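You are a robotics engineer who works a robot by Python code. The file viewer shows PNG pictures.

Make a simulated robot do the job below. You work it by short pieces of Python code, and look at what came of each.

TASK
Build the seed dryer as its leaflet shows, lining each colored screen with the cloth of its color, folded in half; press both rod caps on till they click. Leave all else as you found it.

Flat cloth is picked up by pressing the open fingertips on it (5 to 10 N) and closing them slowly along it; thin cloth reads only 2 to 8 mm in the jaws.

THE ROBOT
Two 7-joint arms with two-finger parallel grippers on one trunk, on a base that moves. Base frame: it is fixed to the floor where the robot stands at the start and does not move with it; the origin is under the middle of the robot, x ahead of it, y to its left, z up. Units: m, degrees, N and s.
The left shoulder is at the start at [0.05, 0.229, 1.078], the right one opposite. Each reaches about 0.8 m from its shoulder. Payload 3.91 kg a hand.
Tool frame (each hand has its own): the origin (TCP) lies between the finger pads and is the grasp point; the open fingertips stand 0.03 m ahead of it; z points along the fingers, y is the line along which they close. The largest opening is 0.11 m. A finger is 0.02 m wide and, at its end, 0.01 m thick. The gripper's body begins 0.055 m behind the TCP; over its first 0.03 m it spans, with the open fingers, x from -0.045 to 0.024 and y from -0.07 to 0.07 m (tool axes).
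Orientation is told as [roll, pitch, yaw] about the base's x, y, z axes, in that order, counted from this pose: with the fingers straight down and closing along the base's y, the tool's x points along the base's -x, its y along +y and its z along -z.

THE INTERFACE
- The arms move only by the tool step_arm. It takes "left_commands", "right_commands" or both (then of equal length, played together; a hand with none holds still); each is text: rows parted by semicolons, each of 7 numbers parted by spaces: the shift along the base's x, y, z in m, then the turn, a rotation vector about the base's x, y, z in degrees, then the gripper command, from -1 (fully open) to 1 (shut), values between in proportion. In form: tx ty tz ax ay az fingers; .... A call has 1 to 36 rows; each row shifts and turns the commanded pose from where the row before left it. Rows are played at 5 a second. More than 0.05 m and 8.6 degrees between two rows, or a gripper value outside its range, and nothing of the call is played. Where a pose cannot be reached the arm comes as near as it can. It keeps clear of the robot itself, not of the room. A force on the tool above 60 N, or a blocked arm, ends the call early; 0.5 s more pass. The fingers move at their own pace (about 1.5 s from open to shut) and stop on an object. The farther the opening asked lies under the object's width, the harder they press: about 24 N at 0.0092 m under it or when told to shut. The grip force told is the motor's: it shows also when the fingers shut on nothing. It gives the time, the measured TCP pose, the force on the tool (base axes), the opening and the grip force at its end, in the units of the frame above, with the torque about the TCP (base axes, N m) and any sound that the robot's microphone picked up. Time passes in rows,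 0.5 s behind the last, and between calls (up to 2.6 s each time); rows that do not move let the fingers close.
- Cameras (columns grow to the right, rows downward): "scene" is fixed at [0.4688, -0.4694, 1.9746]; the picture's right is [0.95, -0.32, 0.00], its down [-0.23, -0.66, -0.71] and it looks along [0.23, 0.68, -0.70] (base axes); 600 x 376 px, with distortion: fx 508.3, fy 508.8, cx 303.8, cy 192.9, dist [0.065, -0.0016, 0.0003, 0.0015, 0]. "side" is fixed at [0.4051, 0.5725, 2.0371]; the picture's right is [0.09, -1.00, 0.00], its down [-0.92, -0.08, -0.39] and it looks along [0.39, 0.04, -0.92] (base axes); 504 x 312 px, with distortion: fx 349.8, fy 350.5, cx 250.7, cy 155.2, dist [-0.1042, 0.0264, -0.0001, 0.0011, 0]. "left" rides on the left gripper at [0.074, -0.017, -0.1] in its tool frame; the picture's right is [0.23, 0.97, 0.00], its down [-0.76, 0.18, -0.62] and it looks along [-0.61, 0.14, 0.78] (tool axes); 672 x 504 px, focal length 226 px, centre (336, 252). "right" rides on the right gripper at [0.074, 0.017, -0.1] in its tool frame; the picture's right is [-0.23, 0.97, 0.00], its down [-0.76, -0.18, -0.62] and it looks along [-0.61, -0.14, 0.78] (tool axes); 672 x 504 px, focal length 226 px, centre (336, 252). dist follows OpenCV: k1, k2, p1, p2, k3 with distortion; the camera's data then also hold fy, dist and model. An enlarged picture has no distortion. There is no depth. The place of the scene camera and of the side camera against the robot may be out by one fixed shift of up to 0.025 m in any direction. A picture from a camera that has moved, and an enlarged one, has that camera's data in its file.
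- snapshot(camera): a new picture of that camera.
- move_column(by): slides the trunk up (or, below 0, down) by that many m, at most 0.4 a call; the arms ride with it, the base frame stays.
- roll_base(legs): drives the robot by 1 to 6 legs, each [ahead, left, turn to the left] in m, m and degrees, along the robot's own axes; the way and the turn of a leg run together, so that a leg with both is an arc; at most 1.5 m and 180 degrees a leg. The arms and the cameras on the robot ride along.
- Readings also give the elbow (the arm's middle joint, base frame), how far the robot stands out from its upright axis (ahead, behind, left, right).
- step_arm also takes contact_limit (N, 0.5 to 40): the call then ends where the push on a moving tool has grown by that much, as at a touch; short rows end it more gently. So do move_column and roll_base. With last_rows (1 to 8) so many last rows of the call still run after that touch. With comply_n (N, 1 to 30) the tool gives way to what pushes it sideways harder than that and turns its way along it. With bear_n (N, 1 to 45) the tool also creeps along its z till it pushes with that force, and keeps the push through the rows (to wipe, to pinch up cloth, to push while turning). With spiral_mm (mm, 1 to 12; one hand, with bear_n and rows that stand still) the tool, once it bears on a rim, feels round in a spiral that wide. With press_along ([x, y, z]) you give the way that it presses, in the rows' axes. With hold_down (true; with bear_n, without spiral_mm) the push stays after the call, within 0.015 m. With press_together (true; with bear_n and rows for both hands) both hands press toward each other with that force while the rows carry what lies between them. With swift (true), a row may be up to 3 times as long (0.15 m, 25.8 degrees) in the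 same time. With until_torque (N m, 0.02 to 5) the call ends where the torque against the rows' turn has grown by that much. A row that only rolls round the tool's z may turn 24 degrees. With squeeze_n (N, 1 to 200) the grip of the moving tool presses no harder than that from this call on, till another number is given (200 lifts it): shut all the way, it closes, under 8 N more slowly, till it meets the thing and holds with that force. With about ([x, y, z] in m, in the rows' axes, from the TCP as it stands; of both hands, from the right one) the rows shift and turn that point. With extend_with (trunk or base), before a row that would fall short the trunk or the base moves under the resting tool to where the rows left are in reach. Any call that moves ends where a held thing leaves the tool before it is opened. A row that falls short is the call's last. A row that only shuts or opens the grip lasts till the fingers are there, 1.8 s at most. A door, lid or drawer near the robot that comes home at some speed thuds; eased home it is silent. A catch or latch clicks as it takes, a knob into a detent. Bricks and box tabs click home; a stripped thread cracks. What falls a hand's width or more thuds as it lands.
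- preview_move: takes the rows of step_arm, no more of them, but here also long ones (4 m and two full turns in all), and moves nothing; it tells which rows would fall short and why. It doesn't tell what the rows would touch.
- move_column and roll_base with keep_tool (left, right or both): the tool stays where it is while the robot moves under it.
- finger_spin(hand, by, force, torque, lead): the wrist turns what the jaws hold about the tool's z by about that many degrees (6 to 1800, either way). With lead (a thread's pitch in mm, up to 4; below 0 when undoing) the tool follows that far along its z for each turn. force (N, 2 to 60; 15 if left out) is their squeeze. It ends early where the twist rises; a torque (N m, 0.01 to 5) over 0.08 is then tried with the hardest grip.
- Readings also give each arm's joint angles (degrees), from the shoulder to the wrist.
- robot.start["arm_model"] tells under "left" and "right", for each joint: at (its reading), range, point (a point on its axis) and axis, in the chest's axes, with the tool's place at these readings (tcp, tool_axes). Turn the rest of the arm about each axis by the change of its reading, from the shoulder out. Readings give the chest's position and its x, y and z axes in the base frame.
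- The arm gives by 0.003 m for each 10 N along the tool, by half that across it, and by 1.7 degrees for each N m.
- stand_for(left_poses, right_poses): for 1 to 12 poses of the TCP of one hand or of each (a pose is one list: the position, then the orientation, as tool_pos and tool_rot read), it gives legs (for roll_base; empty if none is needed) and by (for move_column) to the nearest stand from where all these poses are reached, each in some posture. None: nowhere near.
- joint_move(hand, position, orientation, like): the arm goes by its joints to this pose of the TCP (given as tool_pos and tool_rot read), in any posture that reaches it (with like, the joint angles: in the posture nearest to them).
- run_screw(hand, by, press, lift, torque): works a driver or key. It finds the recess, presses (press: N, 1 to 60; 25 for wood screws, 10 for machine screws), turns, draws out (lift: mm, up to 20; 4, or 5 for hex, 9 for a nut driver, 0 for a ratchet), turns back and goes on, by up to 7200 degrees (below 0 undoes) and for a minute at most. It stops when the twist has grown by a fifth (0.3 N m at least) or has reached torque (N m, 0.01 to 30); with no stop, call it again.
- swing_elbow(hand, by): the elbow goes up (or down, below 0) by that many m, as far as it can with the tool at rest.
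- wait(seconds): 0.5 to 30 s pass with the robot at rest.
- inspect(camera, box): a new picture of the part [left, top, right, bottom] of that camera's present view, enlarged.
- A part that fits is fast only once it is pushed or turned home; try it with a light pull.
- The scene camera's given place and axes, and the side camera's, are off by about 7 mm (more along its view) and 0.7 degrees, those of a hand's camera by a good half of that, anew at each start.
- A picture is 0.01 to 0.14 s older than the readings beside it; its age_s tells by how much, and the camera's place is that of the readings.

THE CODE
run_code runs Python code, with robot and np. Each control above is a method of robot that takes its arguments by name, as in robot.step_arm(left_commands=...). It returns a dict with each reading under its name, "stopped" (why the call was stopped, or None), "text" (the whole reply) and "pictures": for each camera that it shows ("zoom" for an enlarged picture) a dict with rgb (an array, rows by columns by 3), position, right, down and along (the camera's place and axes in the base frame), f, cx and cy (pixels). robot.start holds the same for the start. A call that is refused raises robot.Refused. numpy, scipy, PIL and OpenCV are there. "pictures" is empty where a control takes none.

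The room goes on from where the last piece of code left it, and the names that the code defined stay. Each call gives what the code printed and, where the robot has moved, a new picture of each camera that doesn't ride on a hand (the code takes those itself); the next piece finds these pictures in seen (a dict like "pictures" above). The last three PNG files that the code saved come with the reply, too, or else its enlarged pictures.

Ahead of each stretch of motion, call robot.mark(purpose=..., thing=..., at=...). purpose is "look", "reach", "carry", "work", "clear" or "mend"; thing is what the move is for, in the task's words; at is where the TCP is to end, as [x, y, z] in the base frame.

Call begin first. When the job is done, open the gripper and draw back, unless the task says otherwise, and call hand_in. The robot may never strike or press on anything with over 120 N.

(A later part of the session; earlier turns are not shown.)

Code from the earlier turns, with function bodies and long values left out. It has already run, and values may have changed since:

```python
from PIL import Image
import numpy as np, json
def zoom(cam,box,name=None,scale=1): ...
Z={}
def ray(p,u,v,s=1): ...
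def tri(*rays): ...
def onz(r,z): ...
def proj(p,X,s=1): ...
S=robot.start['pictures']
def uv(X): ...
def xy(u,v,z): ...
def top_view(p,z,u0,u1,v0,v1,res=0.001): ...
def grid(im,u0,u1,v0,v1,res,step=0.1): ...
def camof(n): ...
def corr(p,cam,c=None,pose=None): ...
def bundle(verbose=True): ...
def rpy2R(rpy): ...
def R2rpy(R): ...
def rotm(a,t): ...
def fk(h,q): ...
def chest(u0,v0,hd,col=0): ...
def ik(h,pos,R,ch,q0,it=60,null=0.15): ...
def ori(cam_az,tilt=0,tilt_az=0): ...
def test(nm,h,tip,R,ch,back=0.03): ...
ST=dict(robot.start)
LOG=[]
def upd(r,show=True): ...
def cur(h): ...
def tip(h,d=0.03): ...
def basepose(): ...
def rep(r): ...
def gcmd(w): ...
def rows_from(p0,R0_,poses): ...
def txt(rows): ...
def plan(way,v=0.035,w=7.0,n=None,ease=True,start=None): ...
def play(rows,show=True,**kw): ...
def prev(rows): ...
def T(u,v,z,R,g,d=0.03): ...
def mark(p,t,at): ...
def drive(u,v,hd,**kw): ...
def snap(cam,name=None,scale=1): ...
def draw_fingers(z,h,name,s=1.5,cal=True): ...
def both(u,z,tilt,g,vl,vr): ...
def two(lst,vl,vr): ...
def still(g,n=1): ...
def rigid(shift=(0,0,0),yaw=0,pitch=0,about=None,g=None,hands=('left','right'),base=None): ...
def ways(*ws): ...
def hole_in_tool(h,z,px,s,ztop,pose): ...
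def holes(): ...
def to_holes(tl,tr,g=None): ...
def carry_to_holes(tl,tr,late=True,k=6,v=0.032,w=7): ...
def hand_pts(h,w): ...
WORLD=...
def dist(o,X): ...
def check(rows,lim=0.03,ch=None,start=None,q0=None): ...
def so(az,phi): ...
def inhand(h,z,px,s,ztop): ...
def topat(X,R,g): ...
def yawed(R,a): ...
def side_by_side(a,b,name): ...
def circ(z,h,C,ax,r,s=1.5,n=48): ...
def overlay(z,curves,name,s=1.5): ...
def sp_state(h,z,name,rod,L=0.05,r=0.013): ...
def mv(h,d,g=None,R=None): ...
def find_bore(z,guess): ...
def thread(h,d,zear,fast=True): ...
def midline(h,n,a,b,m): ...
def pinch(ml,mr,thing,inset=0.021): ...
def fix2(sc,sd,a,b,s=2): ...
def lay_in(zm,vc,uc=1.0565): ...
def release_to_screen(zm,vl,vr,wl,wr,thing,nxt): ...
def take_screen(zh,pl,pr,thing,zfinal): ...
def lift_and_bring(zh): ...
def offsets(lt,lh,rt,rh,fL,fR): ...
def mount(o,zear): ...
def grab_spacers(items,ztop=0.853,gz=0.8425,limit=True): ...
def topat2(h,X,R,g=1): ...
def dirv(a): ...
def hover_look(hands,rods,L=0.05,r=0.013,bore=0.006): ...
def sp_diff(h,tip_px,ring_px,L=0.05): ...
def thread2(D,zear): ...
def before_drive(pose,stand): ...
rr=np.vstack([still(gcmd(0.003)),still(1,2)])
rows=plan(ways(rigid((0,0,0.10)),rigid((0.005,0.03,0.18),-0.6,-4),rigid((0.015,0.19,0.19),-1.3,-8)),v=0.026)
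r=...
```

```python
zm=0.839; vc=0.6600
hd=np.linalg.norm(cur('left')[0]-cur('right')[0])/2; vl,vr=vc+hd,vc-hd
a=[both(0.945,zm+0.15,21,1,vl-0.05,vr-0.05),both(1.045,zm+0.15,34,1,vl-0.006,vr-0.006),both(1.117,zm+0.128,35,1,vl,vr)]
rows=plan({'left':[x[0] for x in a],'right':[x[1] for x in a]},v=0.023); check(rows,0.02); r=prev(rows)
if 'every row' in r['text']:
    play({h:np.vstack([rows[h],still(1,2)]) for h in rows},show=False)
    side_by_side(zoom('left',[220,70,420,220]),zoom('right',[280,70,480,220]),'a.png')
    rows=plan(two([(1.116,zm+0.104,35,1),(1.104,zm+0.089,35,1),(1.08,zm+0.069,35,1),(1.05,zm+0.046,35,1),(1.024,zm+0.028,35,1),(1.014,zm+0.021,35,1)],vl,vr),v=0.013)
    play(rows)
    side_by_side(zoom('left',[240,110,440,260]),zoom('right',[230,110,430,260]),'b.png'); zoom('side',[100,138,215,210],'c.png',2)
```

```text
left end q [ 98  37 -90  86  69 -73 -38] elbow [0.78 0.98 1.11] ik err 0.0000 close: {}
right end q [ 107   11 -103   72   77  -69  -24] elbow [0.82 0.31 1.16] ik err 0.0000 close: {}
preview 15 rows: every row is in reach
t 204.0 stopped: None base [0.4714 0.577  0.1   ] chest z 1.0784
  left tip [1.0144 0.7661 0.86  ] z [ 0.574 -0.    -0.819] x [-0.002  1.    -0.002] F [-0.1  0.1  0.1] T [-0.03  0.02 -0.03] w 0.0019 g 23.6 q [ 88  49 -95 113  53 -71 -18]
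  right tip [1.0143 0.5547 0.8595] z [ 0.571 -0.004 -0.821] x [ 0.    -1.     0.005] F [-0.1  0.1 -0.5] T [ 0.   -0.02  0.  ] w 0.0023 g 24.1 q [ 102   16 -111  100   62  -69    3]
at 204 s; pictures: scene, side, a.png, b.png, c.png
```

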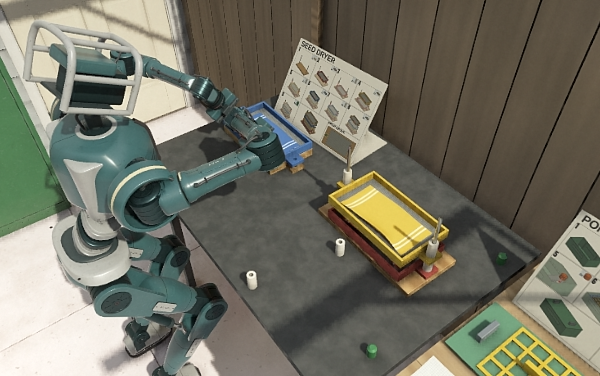

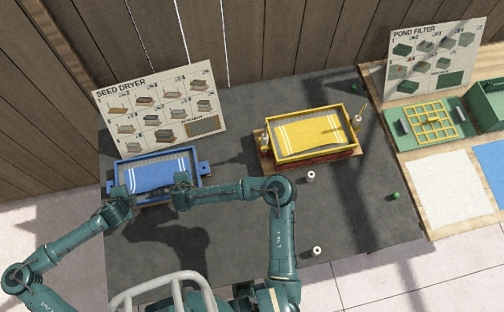

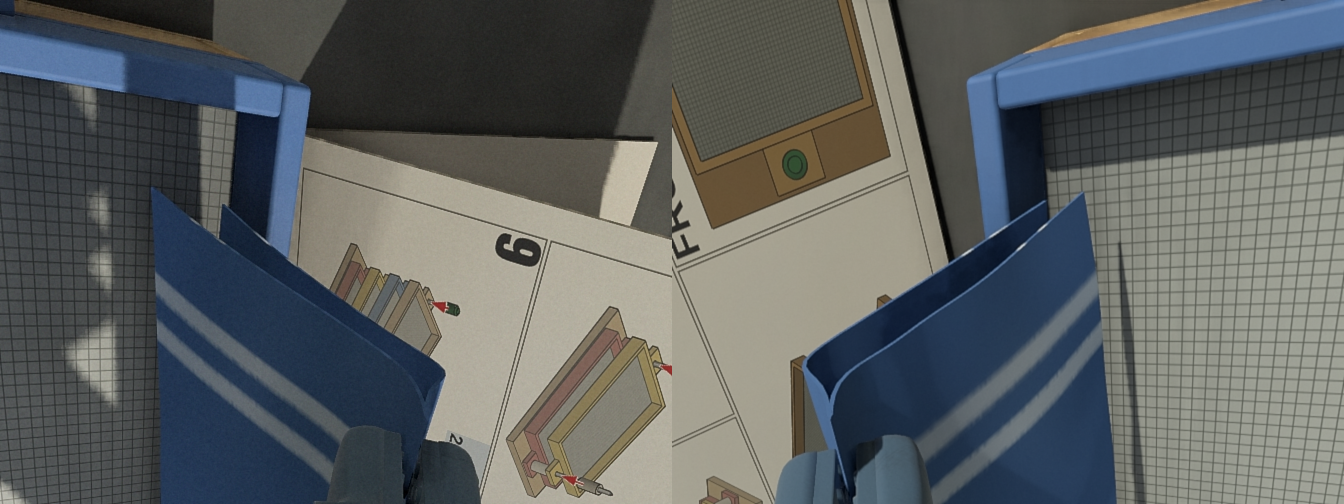

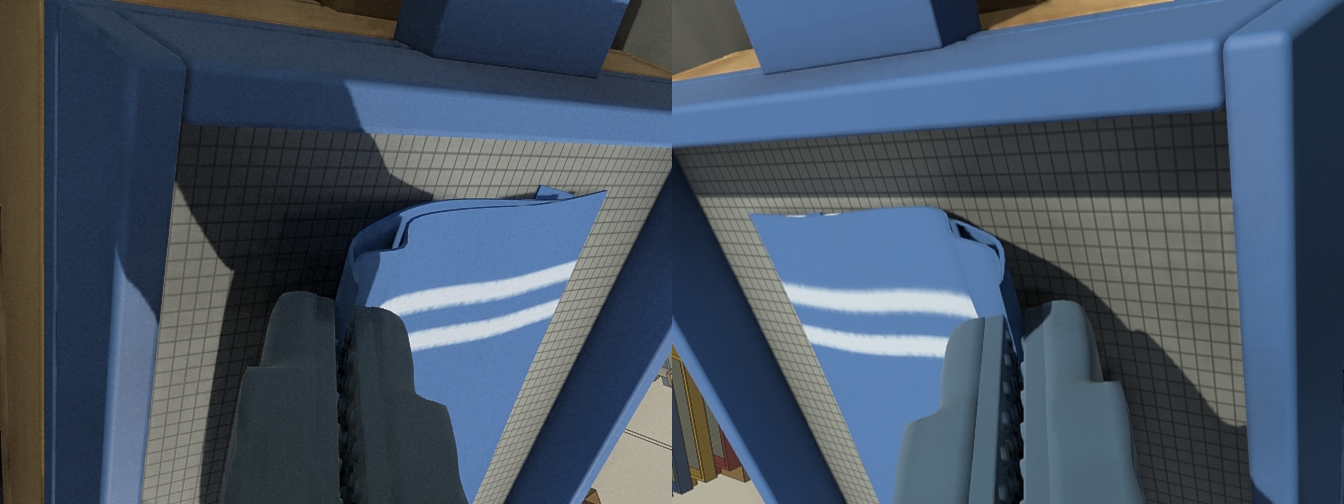

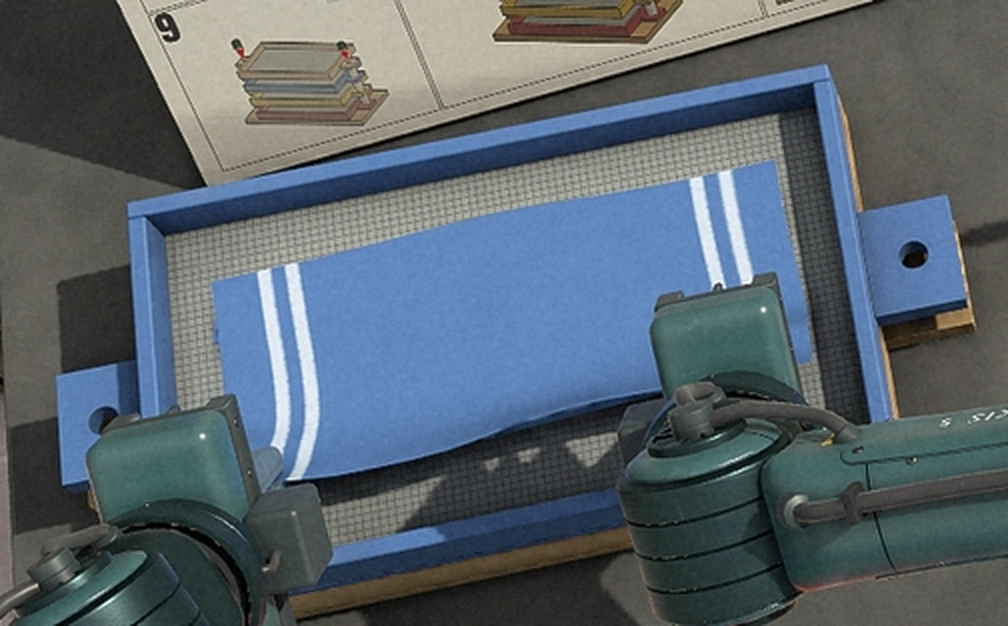

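```python
zoom('left',[365,145,435,195],'a.png',1.5); zoom('right',[240,155,310,200],'b.png',1.5); zoom('scene',[240,105,310,160],'c.png',2)
```

```text
at 204 s; pictures: a.png, b.png, c.png
```

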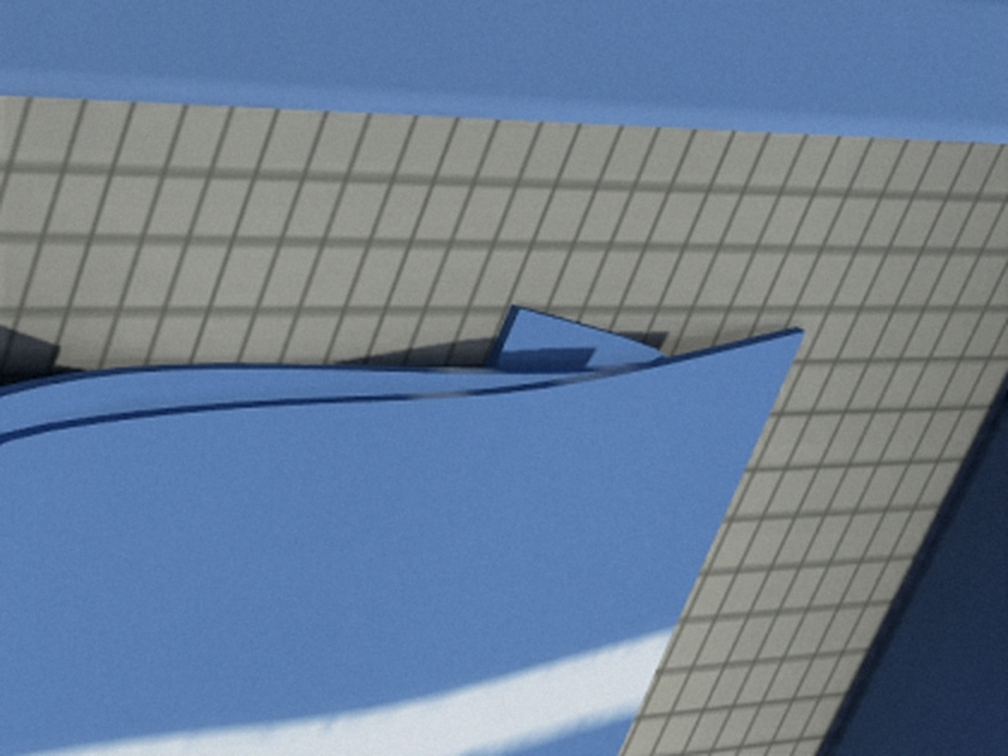

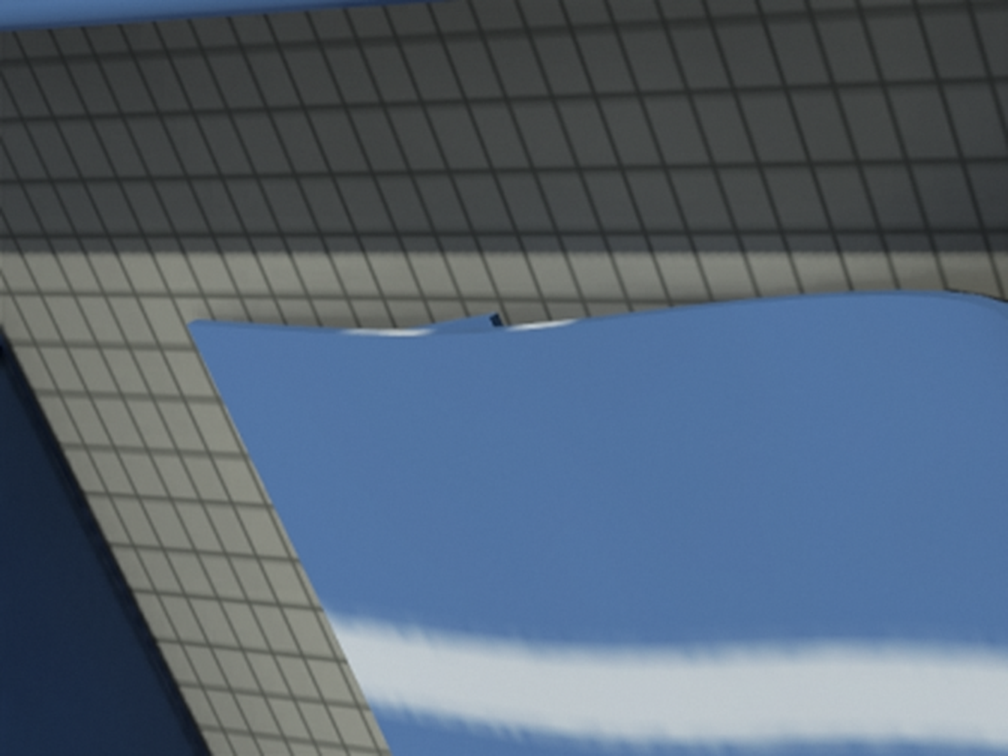

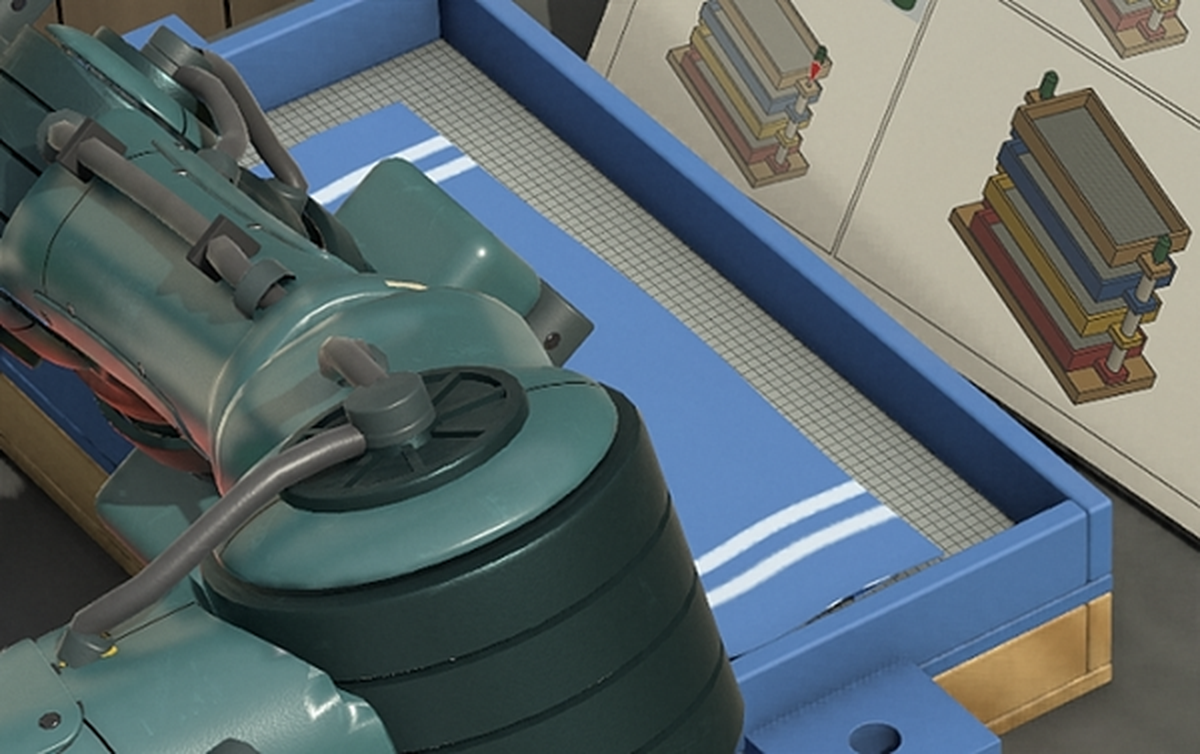

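```python
z=zoom('side',[100,138,215,210]); c=corr(z,'side')
print('leaflet foot',uv(onz(ray(c,205,185,2),0.805)),uv(onz(ray(c,870,0,2),0.805)))
X,e=tri(ray(corr(S['scene'],'scene'),302,37.5),ray(corr(S['side'],'side'),91,91)); print('top left',uv(X),e)
X,e=tri(ray(corr(S['scene'],'scene'),388.5,84.5),ray(corr(S['side'],'side'),210,59)); print('top right',uv(X),e)
rows=plan(two([(1.05,zm+0.06,35,1),(1.10,zm+0.115,35,1),(1.135,zm+0.148,37,1),(1.162,zm+0.148,38,1)],vl,vr),v=0.018); check(rows,0.02); prev(rows)
```

```text
leaflet foot [1.178  0.7965 0.805 ] [1.2042 0.4867 0.805 ]
top left [1.3283 0.8085 1.0666] [0.0002933118229416825, 0.0002933118229420558]
top right [1.361  0.3855 1.0711] [7.049560946729884e-05, 7.049560946764373e-05]
left end q [ 98  32 -89  74  69 -70 -44] elbow [0.79 0.95 1.12] ik err 0.0000 close: {('fing', 'stack'): (-10, 0)}
right end q [ 106    6 -103   59   77  -66  -32] elbow [0.82 0.33 1.16] ik err 0.0000 close: {('fing', 'stack'): (-10, 0), ('fing', 'stackear'): (20, 0)}
preview 14 rows: every row is in reach
at 204 s; pictures: scene, side, 330_zoom.png
```

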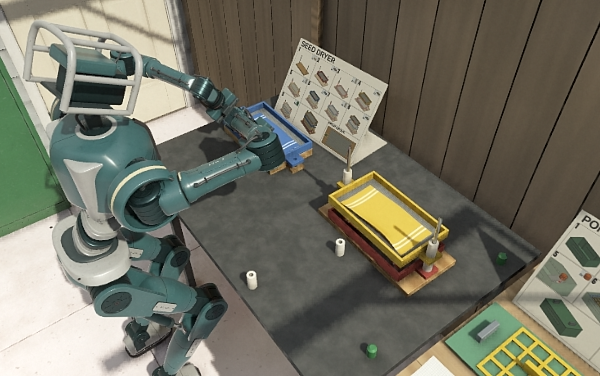

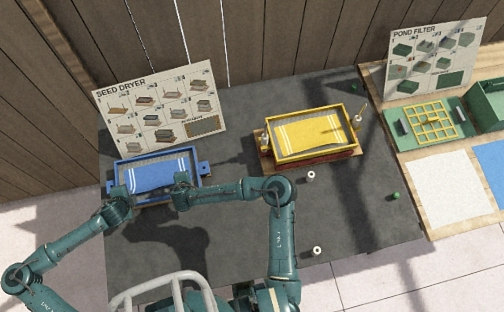

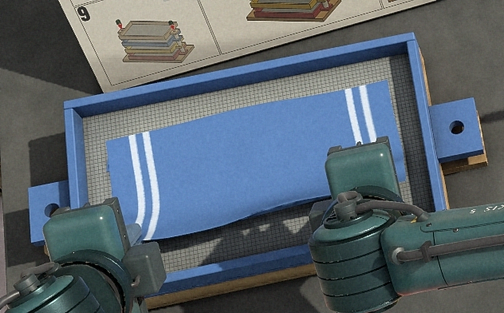

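```python
mark('mend','blue cloth',xy(1.0,0.767,0.885))
play({h:np.vstack([rows[h],still(1,1)]) for h in rows})
side_by_side(zoom('left',[200,70,400,220]),zoom('right',[280,70,480,220]),'a.png'); zoom('scene',[260,80,340,160],'c.png',2)
```

```text
t 207.4 stopped: None base [0.4714 0.577  0.1   ] chest z 1.0785
  left tip [1.1621 0.7646 0.9871] z [ 0.616  0.003 -0.788] x [-0.     1.     0.003] F [-0.5  0.1  0.2] T [-0.03 -0.01 -0.02] w 0.0019 g 23.6 q [ 98  32 -88  74  68 -70 -44]
  right tip [1.1623 0.5542 0.9873] z [ 0.62   0.004 -0.785] x [-0.    -1.    -0.005] F [-0.3 -0.  -0.6] T [ 0.   -0.05  0.  ] w 0.0023 g 24.0 q [ 105    6 -102   60   76  -67  -32]
at 208 s; pictures: scene, side, a.png, c.png
```

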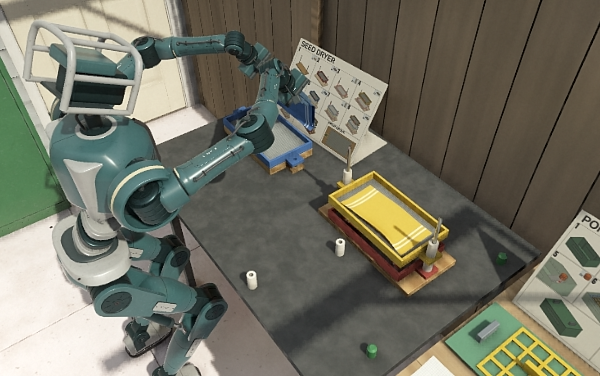

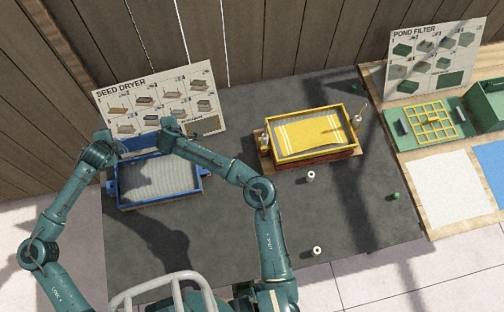

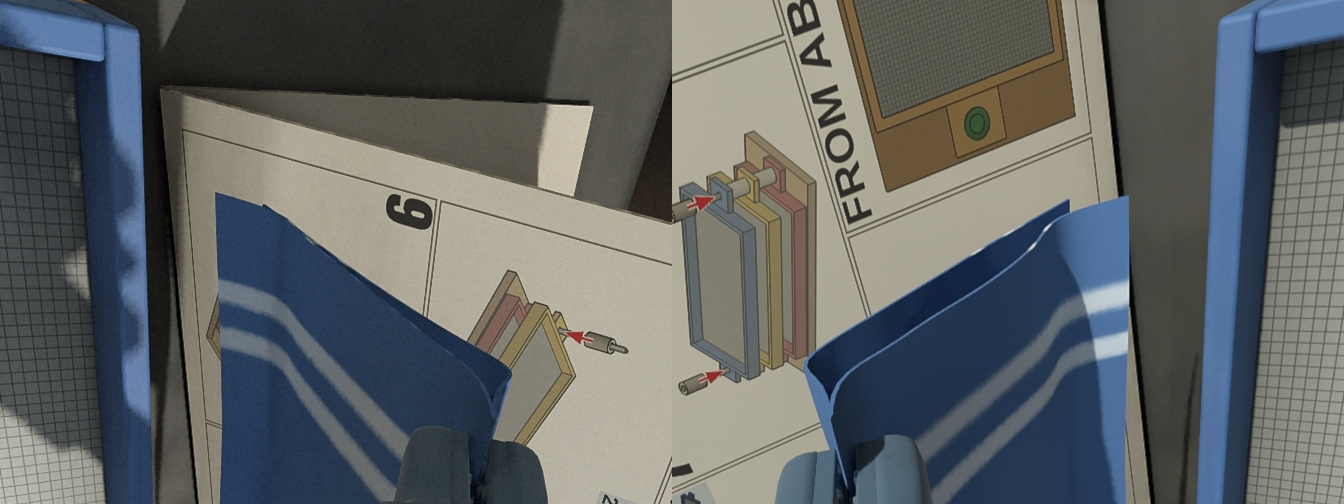

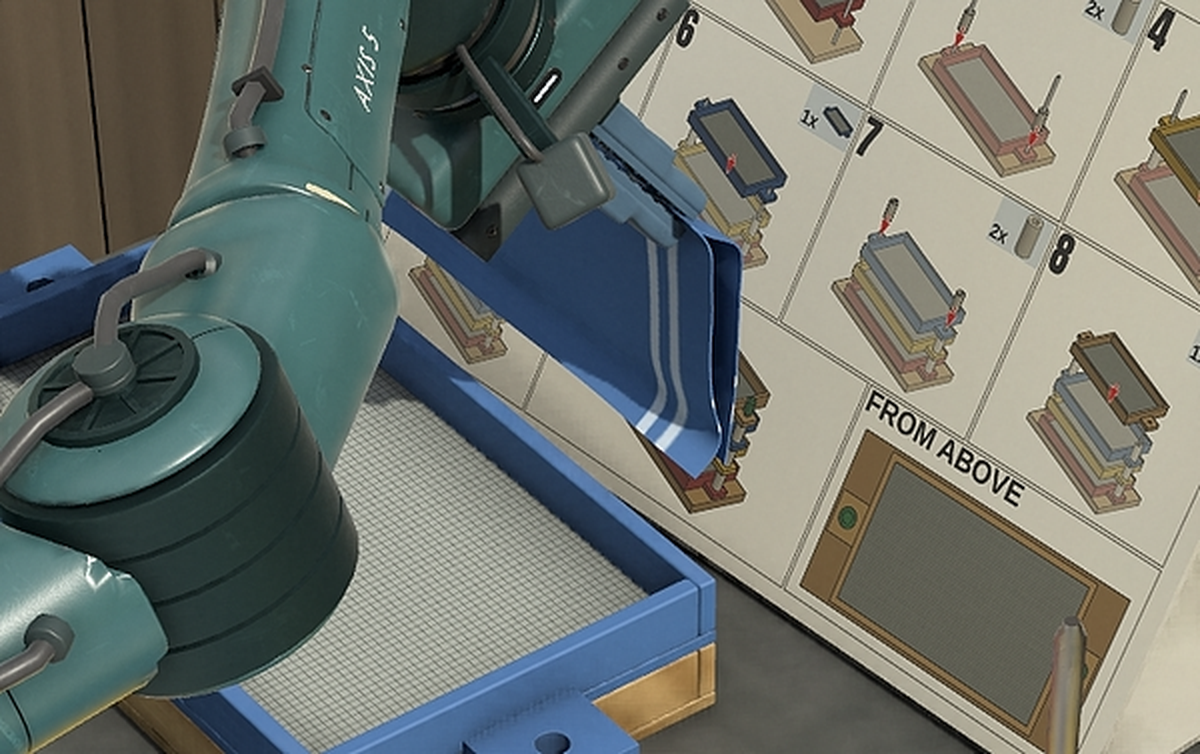

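```python
zr=zoom('right',[280,70,480,220]); zl=zoom('left',[200,70,400,220]); zs=zoom('scene',[260,80,340,160]); zd=zoom('side',[100,120,215,190],'a.png',2)
for a,b in [((456,197),(701,478)),((397,199),(724,461)),((383,218),(719,436))]:
    X,e=tri(ray(corr(zr,'right'),*a),ray(corr(zs,'scene'),*b,2)); print(uv(X),e)
for z_ in (0.88,0.885): print(uv(onz(ray(corr(zl,'left'),215,192),z_)))
```

```text
[1.1577 0.5354 0.8863] [0.0030938632458775116, 0.0030938632458777614]
[1.1695 0.5345 0.8896] [0.0016295035175464768, 0.0016295035175465573]
[1.1675 0.5353 0.9014] [0.001814228784035611, 0.0018142287840355487]
[1.1581 0.7859 0.88  ]
[1.1558 0.7871 0.885 ]
at 208 s; pictures: a.png
```

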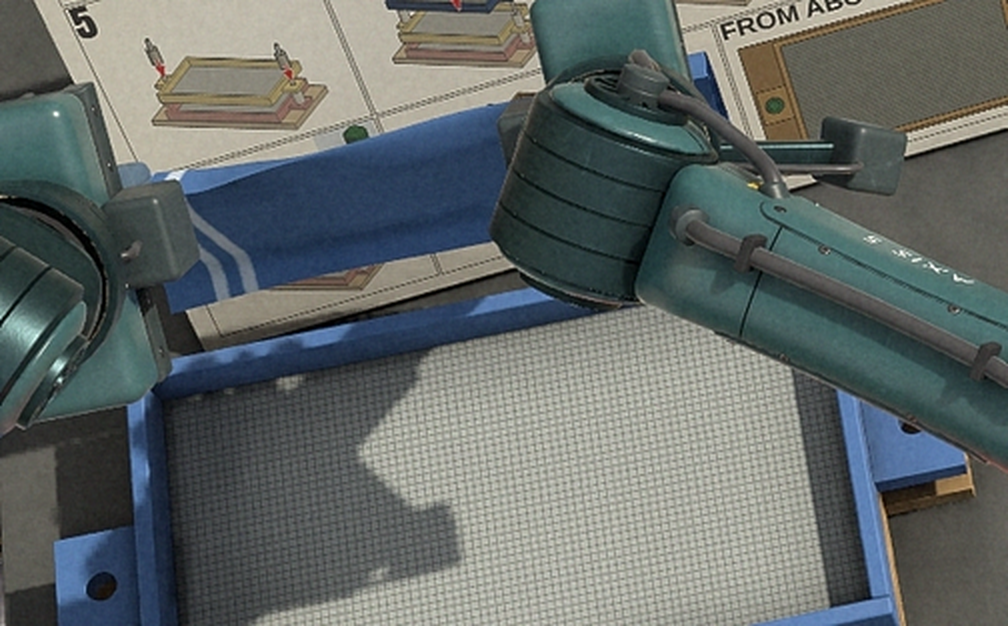

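```python
rows=plan(two([(1.162,0.950,38,1),(1.152,0.934,38,1),(1.125,0.921,37,1),(1.09,0.901,36,1),(1.055,0.881,35,1),(1.03,0.868,35,1),(1.014,0.860,35,1)],vl,vr),v=0.011); check(rows,0.0); r=prev(rows)
if 'every row' in r['text']:
    play(rows)
    side_by_side(zoom('left',[240,110,440,260]),zoom('right',[230,110,430,260]),'a.png'); side_by_side(zoom('left',[365,145,435,195]),zoom('right',[240,155,310,200]),'b.png'); zoom('scene',[240,105,310,160],'c.png',2)
```

```text
left end q [ 88  49 -95 113  53 -71 -18] elbow [0.74 1.03 1.07] ik err 0.0000 close: {('fing', 'stack'): (-14, 21)}
right end q [ 101   17 -110  100   61  -70    3] elbow [0.82 0.28 1.13] ik err 0.0000 close: {('fing', 'stack'): (-14, 21)}
preview 22 rows: every row is in reach
t 212.5 stopped: None base [0.4714 0.577  0.1   ] chest z 1.0778
  left tip [1.0142 0.7656 0.8594] z [ 0.572  0.004 -0.82 ] x [-0.     1.     0.005] F [ 0.1 -0.1  0. ] T [0.01 0.02 0.  ] w 0.0019 g 24.1 q [ 89  49 -96 113  53 -71 -18]
  right tip [1.0139 0.5549 0.8595] z [ 0.576 -0.003 -0.817] x [ 0.002 -1.     0.005] F [-0.2  0.2 -0.3] T [-0.02 -0.03 -0.01] w 0.0023 g 24.3 q [ 102   16 -110  100   61  -70    3]
at 212 s; pictures: scene, side, a.png, b.png, c.png
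```

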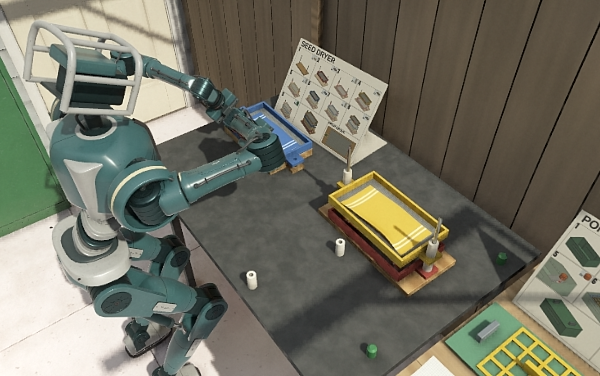

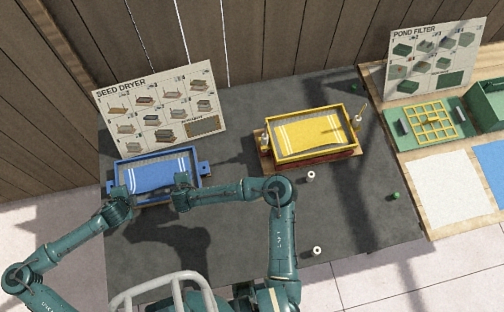

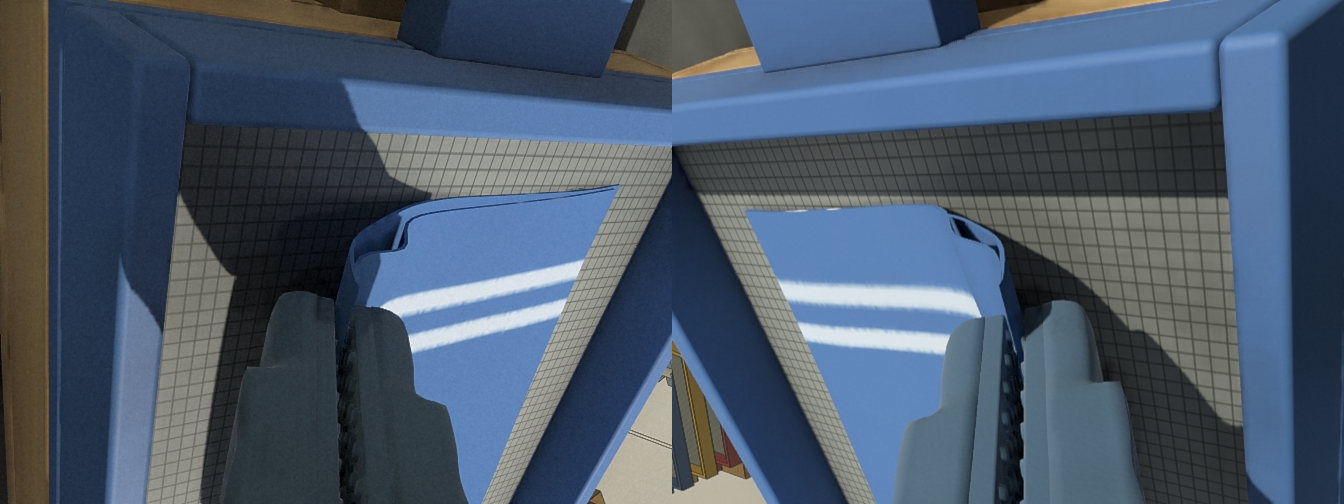

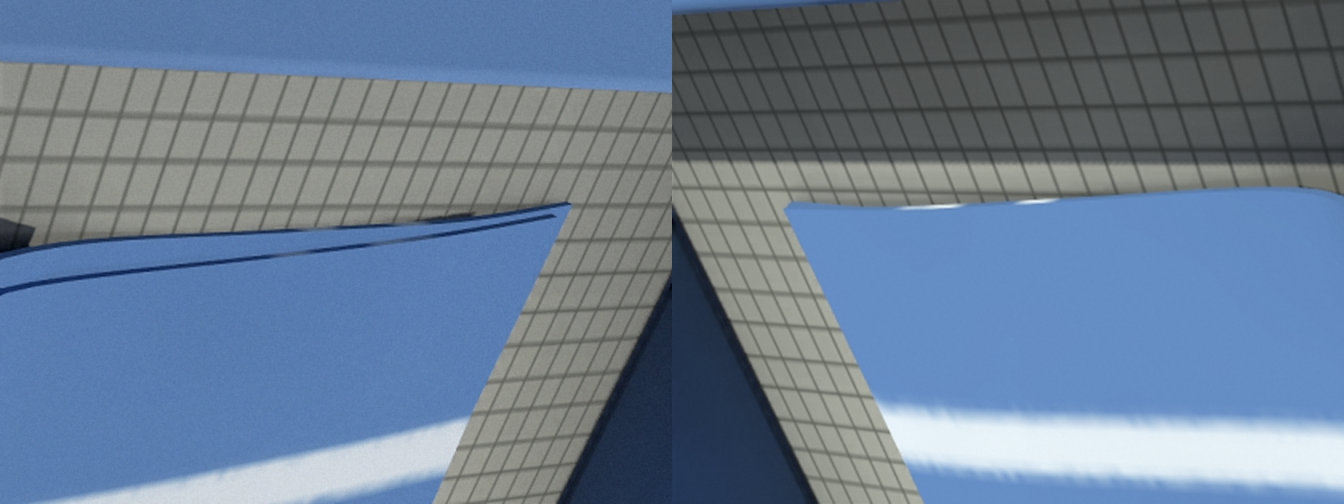

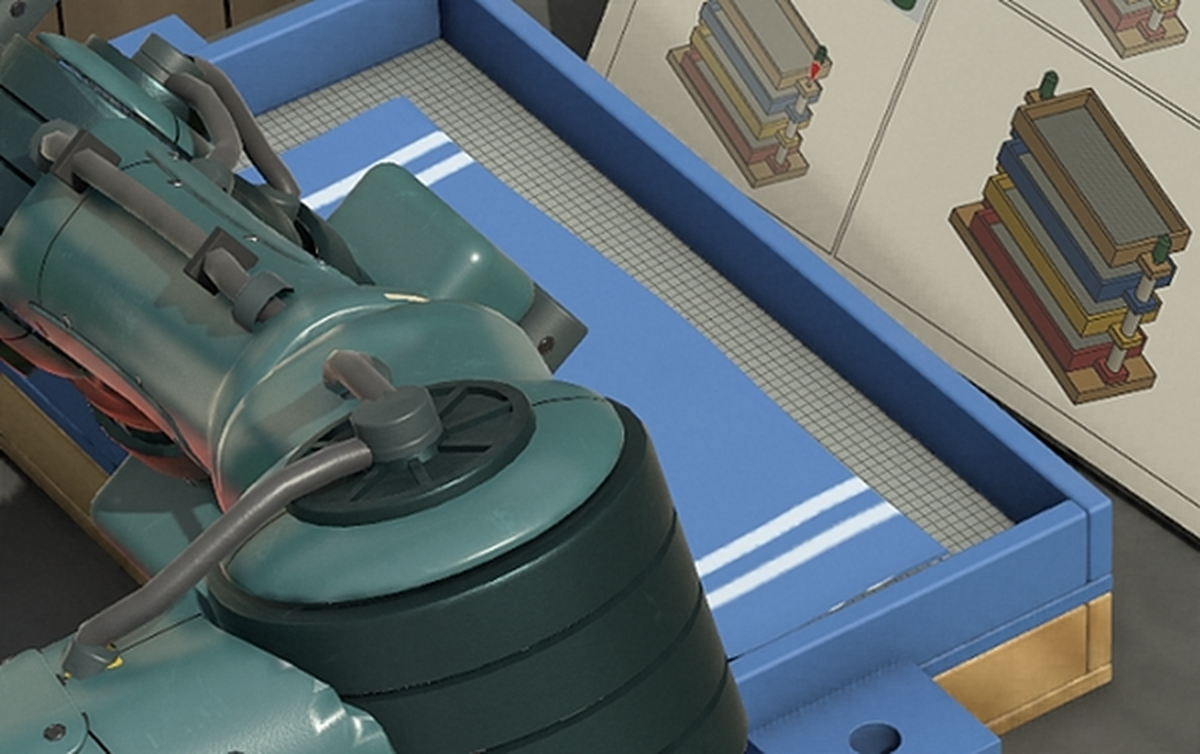

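```python
release_to_screen(0.839,vl,vr,0.8095,0.5100,'blue cloth','blue screen')
```

```text
preview 18 rows: every row is in reach
t 217.0 stopped: None base [0.4714 0.577  0.1   ] chest z 1.0777
  left tip [0.9985 0.8094 0.8808] z [ 0.569 -0.002 -0.822] x [0.822 0.004 0.569] F [-0.2  0.2  0.1] T [-0.03 -0.01 -0.02] w 0.0182 g 0.0 q [ 100   57 -105  118   59  -66 -111]
  right tip [0.997  0.5098 0.8806] z [ 0.571 -0.007 -0.821] x [ 0.821 -0.003  0.571] F [-0.5  0.1 -0.1] T [ 0.   -0.05  0.  ] w 0.0182 g 0.1 q [ 115   21 -121  109   67  -62  -83]
at 217 s; pictures: scene, side, a.png, b.png, c.png
```

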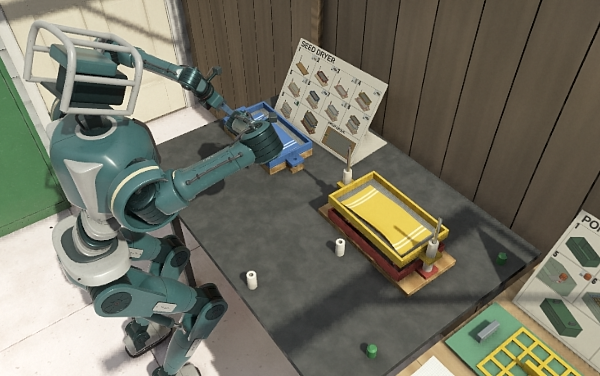

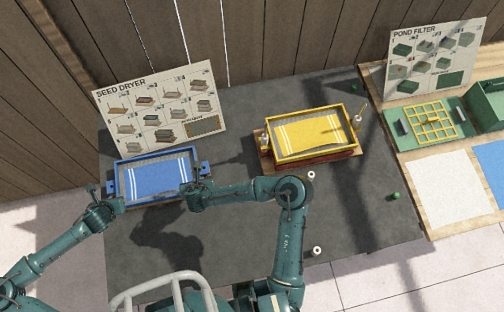

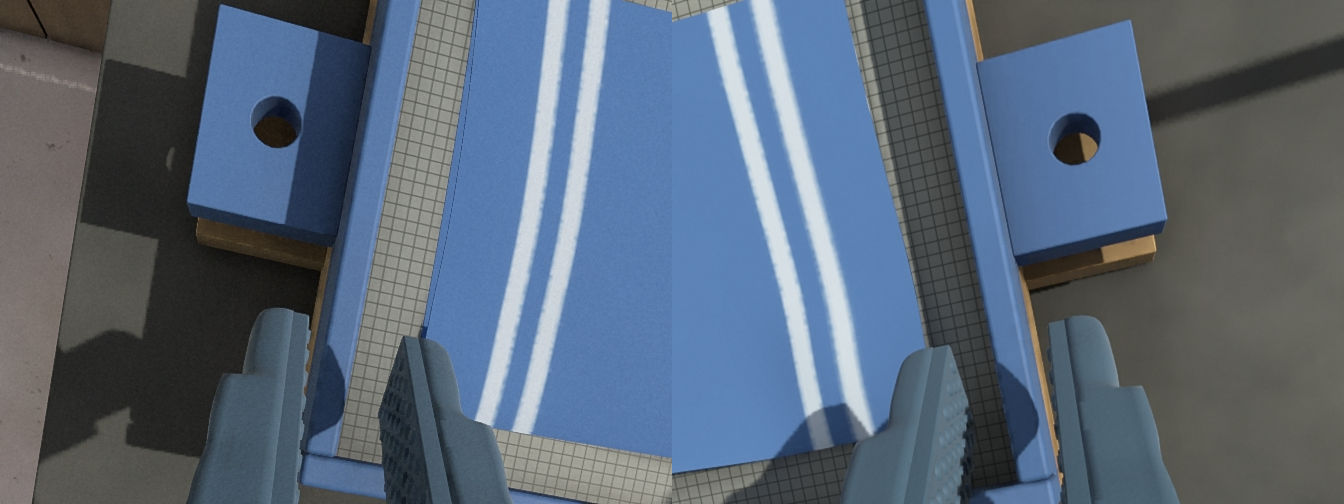

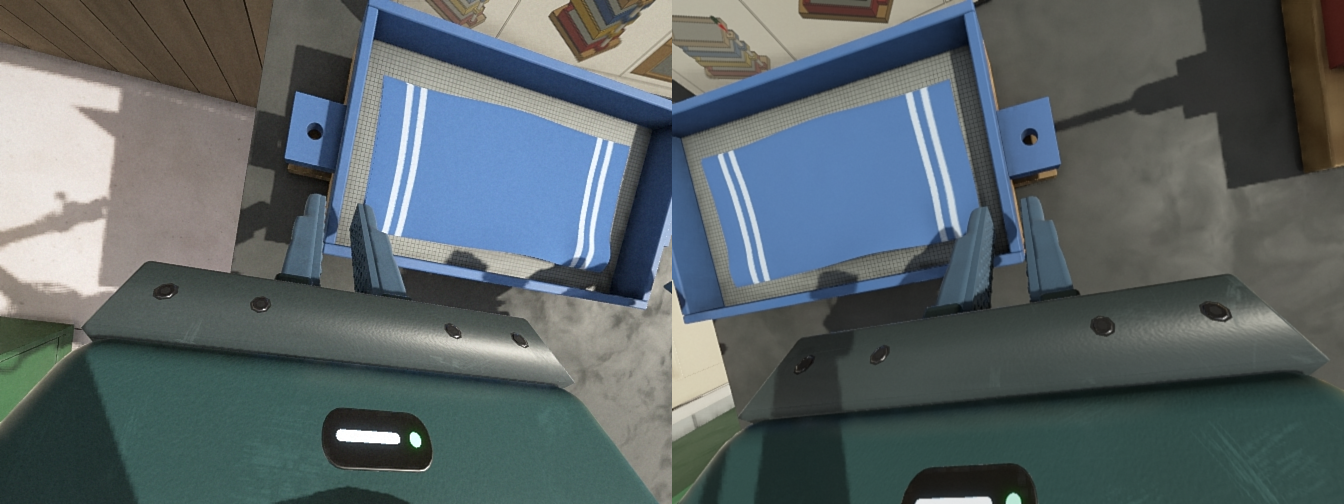

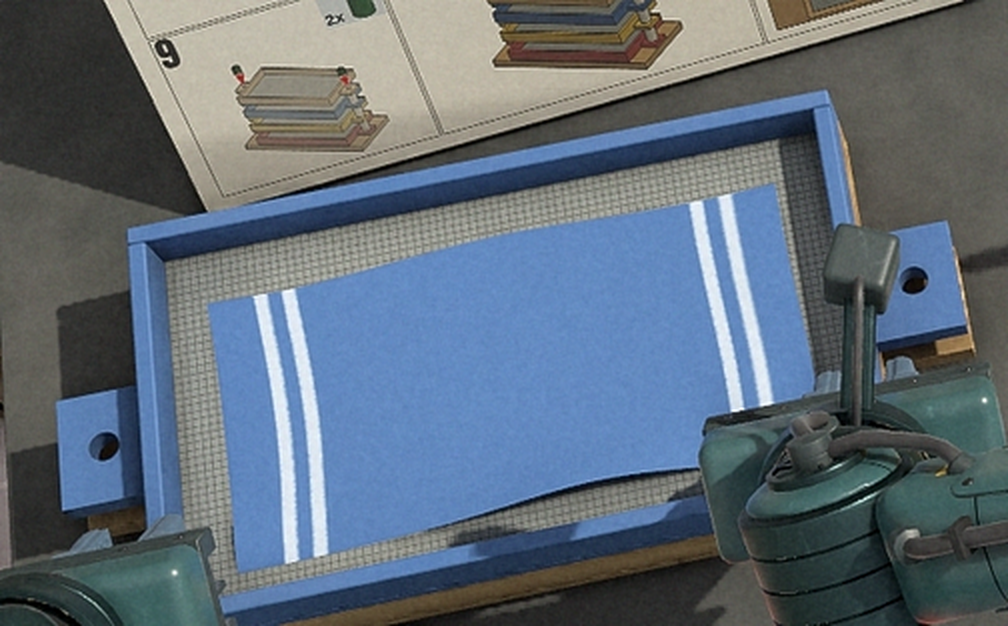

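```python
def t1(nm,h,G,R,ch,back=0.018,q0=None):
    q,e,er,el=ik(h,xy(*G)-back*R[:,2],R,ch,q0 or [100,40,-95,100,70,-75,-110])
    wr=ch[1].T@(xy(*G)-(back+0.19)*R[:,2]-ch[0])
    print('  %-8s %-5s q=%s e=%.3f/%.0f el=%s wrist(chest)=%s'%(nm,h,np.round(q).astype(int),e,er,np.round(el,2),np.round(wr,3)))
for st_ in [(0.40,0.20,0),(0.41,0.22,0)]:
    ch=chest(*st_); print(st_)
    t1('mount','left',(1.039,0.224,1.07),ori(0,35),ch,0.03); t1('mount','right',(1.037,-0.075,1.07),ori(0,35),ch,0.03)
    t1('sp6','left',(0.675,0.167,0.8425),so(-65,40),ch); t1('sp6pre','left',(0.675,0.167,0.8425),so(-65,40),ch,0.063); t1('sp6','left',(0.675,0.167,0.8425),so(-80,40),ch); t1('sp6pre','left',(0.675,0.167,0.8425),so(-80,40),ch,0.063)
    t1('rodL','left',(1.105,0.243,1.095),so(-16,40),ch); t1('sp2','right',(0.941,0.108,0.8425),so(15,45),ch); t1('rodR','right',(1.10,-0.10,1.095),so(-6,45),ch)
    t1('cap2','right',(0.80,-0.185,0.825),so(-25,25),ch)
```

```text
(0.4, 0.2, 0)
  mount    left  q=[ 111   10  -90   66   78  -82 -123] e=0.000/0 el=[0.74 0.46 1.19] wrist(chest)=[0.513 0.024 0.172]
  mount    right q=[ 109   44  -88   80   80  -79 -144] e=0.000/0 el=[ 0.67 -0.23  1.16] wrist(chest)=[ 0.511 -0.275  0.172]
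  sp6      left  q=[  83   30 -105  142   37  -60 -119] e=0.006/1 el=[0.73 0.57 1.04] wrist(chest)=[ 0.218  0.088 -0.076]
  sp6pre   left  q=[  88   37 -101  142   45  -61 -121] e=0.059/8 el=[0.71 0.6  1.07] wrist(chest)=[ 0.206  0.114 -0.042]
  sp6      left  q=[  95   32 -114  139   48  -40 -135] e=0.000/0 el=[0.72 0.58 1.09] wrist(chest)=[ 0.252  0.099 -0.076]
  sp6pre   left  q=[  98   40 -109  142   59  -41 -144] e=0.018/2 el=[0.7  0.62 1.11] wrist(chest)=[ 0.247  0.127 -0.042]
  rodL     left  q=[ 106    8  -84   47   79  -70 -155] e=0.000/0 el=[0.75 0.45 1.17] wrist(chest)=[0.576 0.08  0.176]
  sp2      right q=[  79   39  -94  112   35  -64 -108] e=0.000/0 el=[ 0.7  -0.21  1.03] wrist(chest)=[ 0.399 -0.13  -0.089]
  rodR     right q=[ 107   39  -88   66   72  -70 -144] e=0.000/0 el=[ 0.69 -0.21  1.15] wrist(chest)=[ 0.554 -0.285  0.164]
  cap2     right q=[  72   86  -85  128   56  -72 -106] e=0.000/0 el=[ 0.49 -0.34  1.07] wrist(chest)=[ 0.32  -0.348 -0.065]
(0.41, 0.22, 0)
  mount    left  q=[ 111    7  -91   66   78  -82 -121] e=0.000/0 el=[0.75 0.47 1.19] wrist(chest)=[0.503 0.004 0.172]
  mount    right q=[ 109   48  -87   82   81  -80 -145] e=0.000/0 el=[ 0.67 -0.23  1.15] wrist(chest)=[ 0.501 -0.295  0.172]
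  sp6      left  q=[  83   24 -105  142   36  -63 -115] e=0.000/0 el=[0.75 0.56 1.04] wrist(chest)=[ 0.208  0.068 -0.076]
  sp6pre   left  q=[  88   30 -101  142   43  -64 -115] e=0.051/7 el=[0.74 0.59 1.07] wrist(chest)=[ 0.196  0.094 -0.042]
  sp6      left  q=[  93   27 -112  138   46  -44 -131] e=0.000/0 el=[0.75 0.57 1.09] wrist(chest)=[ 0.242  0.079 -0.076]
  sp6pre   left  q=[  97   35 -108  142   56  -44 -137] e=0.016/2 el=[0.72 0.61 1.11] wrist(chest)=[ 0.237  0.107 -0.042]
  rodL     left  q=[ 106    7  -84   49   79  -71 -151] e=0.000/0 el=[0.76 0.47 1.17] wrist(chest)=[0.566 0.06  0.176]
  sp2      right q=[  78   44  -93  116   35  -63 -109] e=0.000/0 el=[ 0.69 -0.21  1.03] wrist(chest)=[ 0.389 -0.15  -0.089]
  rodR     right q=[ 107   42  -88   69   72  -70 -145] e=0.000/0 el=[ 0.69 -0.2   1.15] wrist(chest)=[ 0.544 -0.305  0.164]
  cap2     right q=[  71   90  -85  128   57  -69 -109] e=0.000/0 el=[ 0.48 -0.32  1.07] wrist(chest)=[ 0.31  -0.368 -0.065]
at 217 s; pictures: none, as the robot has not moved
```

```python
S3=(0.42,0.28,0); ch=chest(*S3)
t1('sp6',"left",(0.675,0.167,0.8425),so(-78,42),ch); t1('sp6pre','left',(0.675,0.167,0.8425),so(-78,42),ch,0.063); t1('rodL','left',(1.105,0.243,1.095),so(-24,42),ch); t1('mount','left',(1.039,0.224,1.07),ori(0,35),ch,0.03)
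def lift_and_bring(zh,stand,side=-0.15):
    dz=1.078-zh
    rows=plan(ways(rigid((0,0,0.04)),rigid((-0.004,side*0.4,dz-0.03)),rigid((0.0,side,dz))),v=0.028); check(rows,0.015); r=prev(rows)
    if 'every row' not in r['text']: return
    r=play(rows,show=False)
    if r['stopped']: rep(r); return
    r=drive(*stand)
    if r['stopped']: return
    off=xy(-0.042,0,0)
    rows=carry_to_holes(xy(1.0845,0.2495,1.0685)+off,xy(1.0805,-0.0985,1.0685)+off,k=3); check(rows,0.02); r=prev(rows)
    if 'every row' not in r['text']: return
    play(rows)
    Z['la']=zoom('left',[240,20,400,200],'a.png',1.5); Z['ra']=zoom('right',[280,20,440,200],'b.png',1.5)
    Z['sc_R']=zoom('scene',[410,195,460,240]); Z['sd_R']=zoom('side',[350,90,395,125]); Z['sd_L']=zoom('side',[250,110,295,145]); Z['sc_L']=zoom('scene',[310,125,360,165])
    im=np.zeros((754,1104,3),np.uint8); im[:377,:600]=Z['sc_L']['rgb']; im[:313,600:]=Z['sd_L']['rgb']; im[377:,:600]=Z['sc_R']['rgb']; im[377:690,600:]=Z['sd_R']['rgb']; Image.fromarray(im).save('c.png')
    print({h:uv(x) for h,x in holes().items()})
WORLD['stack']=('box',(0.965,1.148),(0.505,0.815),(0.8,0.835)); WORLD['stackear']=('box',(1.03,1.083),(0.465,0.857),(0.8,0.818))
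if take_screen(0.8472,(276,122),(1074.5-672,139),'blue screen',0.989):
    if 0.006<ST['left_width']<0.0095 and 0.006<ST['right_width']<0.0095 and min(ST['left_finger_force'],ST['right_finger_force'])>18: lift_and_bring(0.8472,S3)
```

```text
sp6      left  q=[  89   14 -108  132   41  -50 -121] e=0.000/0 el=[0.78 0.57 1.07] wrist(chest)=[ 0.226  0.023 -0.081]
  sp6pre   left  q=[  94   20 -105  139   47  -50 -122] e=0.000/0 el=[0.77 0.6  1.09] wrist(chest)=[ 0.22   0.053 -0.048]
  rodL     left  q=[ 106    2  -83   47   80  -67 -156] e=0.000/0 el=[0.77 0.5  1.16] wrist(chest)=[0.558 0.02  0.171]
  mount    left  q=[ 111   -3  -90   58   78  -83 -119] e=0.000/0 el=[0.76 0.47 1.19] wrist(chest)=[ 0.493 -0.056  0.172]
left hole [1.0591 0.8347 0.8472] tip [1.0133 0.8093 0.8487]
right hole [1.0527 0.4867 0.8472] tip [1.0096 0.5106 0.8496]
t 218.9 stopped: None base [0.4714 0.577  0.1   ] chest z 1.0773
  left tip [1.0134 0.8092 0.8489] z [ 0.574 -0.001 -0.819] x [ 0.819 -0.006  0.574] F [-0.3  0.1  0.4] T [-0.01 -0.01 -0.02] w 0.0182 g 0.1 q [  97   55 -108  114   55  -62 -110]
  right tip [1.0093 0.5108 0.8497] z [ 0.575  0.006 -0.818] x [ 0.818 -0.001  0.575] F [-0.3  0.1 -0.2] T [-0.02 -0.05 -0.01] w 0.0182 g 0.0 q [ 110   20 -123  106   63  -59  -82]
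t 219.8 stopped: None base [0.4714 0.577  0.1   ] chest z 1.0773
  left tip [1.0134 0.8088 0.8488] z [ 0.574 -0.001 -0.819] x [ 0.819 -0.004  0.574] F [-0.3 -1.9  0.3] T [-0.05  0.01  0.04] w 0.0076 g 23.8 q [  97   55 -108  114   55  -62 -110]
  right tip [1.0099 0.5109 0.8496] z [ 0.579  0.003 -0.815] x [0.815 0.    0.579] F [-0.5  1.7 -0.1] T [-0.01 -0.12  0.01] w 0.0076 g 23.7 q [ 110   20 -123  106   62  -59  -82]
left end q [ 119   28  -93   97   84  -85 -110] elbow [0.77 0.93 1.21] ik err 0.0000 close: {}
right end q [ 135   47 -113  105   92  -72 -124] elbow [0.69 0.13 1.23] ik err 0.0000 close: {}
preview 13 rows: every row is in reach
leg [-0.0516 -0.2969] -0.10000000000000142
t 225.9 stopped: None base [ 0.4211  0.2819 -0.3   ] chest z 1.0779
  left tip [0.961  0.3625 1.0796] z [ 0.571 -0.004 -0.821] x [ 0.821 -0.006  0.571] F [-0.1 -2.  -0.4] T [-0.11  0.15 -0.03] w 0.0076 g 23.7 q [ 119   28  -93   97   84  -85 -110]
  right tip [0.9565 0.0648 1.0803] z [ 0.579 -0.002 -0.815] x [ 0.815 -0.003  0.579] F [-0.1  2.3 -1.1] T [ 0.05 -0.05 -0.03] w 0.0076 g 23.5 q [ 135   47 -113  105   92  -72 -124]
left end q [ 116    1  -94   71   83  -83 -110] elbow [0.75 0.5  1.21] ik err 0.0000 close: {}
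right end q [ 132   59 -116   92   93  -70 -149] elbow [ 0.6  -0.21  1.19] ik err 0.0000 close: {}
preview 7 rows: every row is in reach
t 227.9 stopped: None base [ 0.421   0.2817 -0.3   ] chest z 1.0777
  left tip [0.9966 0.2224 1.0694] z [ 0.566 -0.002 -0.824] x [0.824 0.    0.566] F [ 0.1 -1.3 -0.5] T [-0.04  0.1  -0.01] w 0.0076 g 24.2 q [ 115    1  -93   70   82  -84 -110]
  right tip [ 0.9946 -0.0752  1.0703] z [ 0.579  0.002 -0.815] x [0.815 0.    0.579] F [-0.5  1.2 -1.1] T [ 0.04 -0.    0.1 ] w 0.0076 g 24.2 q [ 132   59 -115   92   93  -70 -148]
{'left': array([1.0424, 0.2477, 1.0675]), 'right': array([ 1.0377, -0.099 ,  1.0682])}
at 228 s; pictures: scene, side, a.png, b.png, c.png
```

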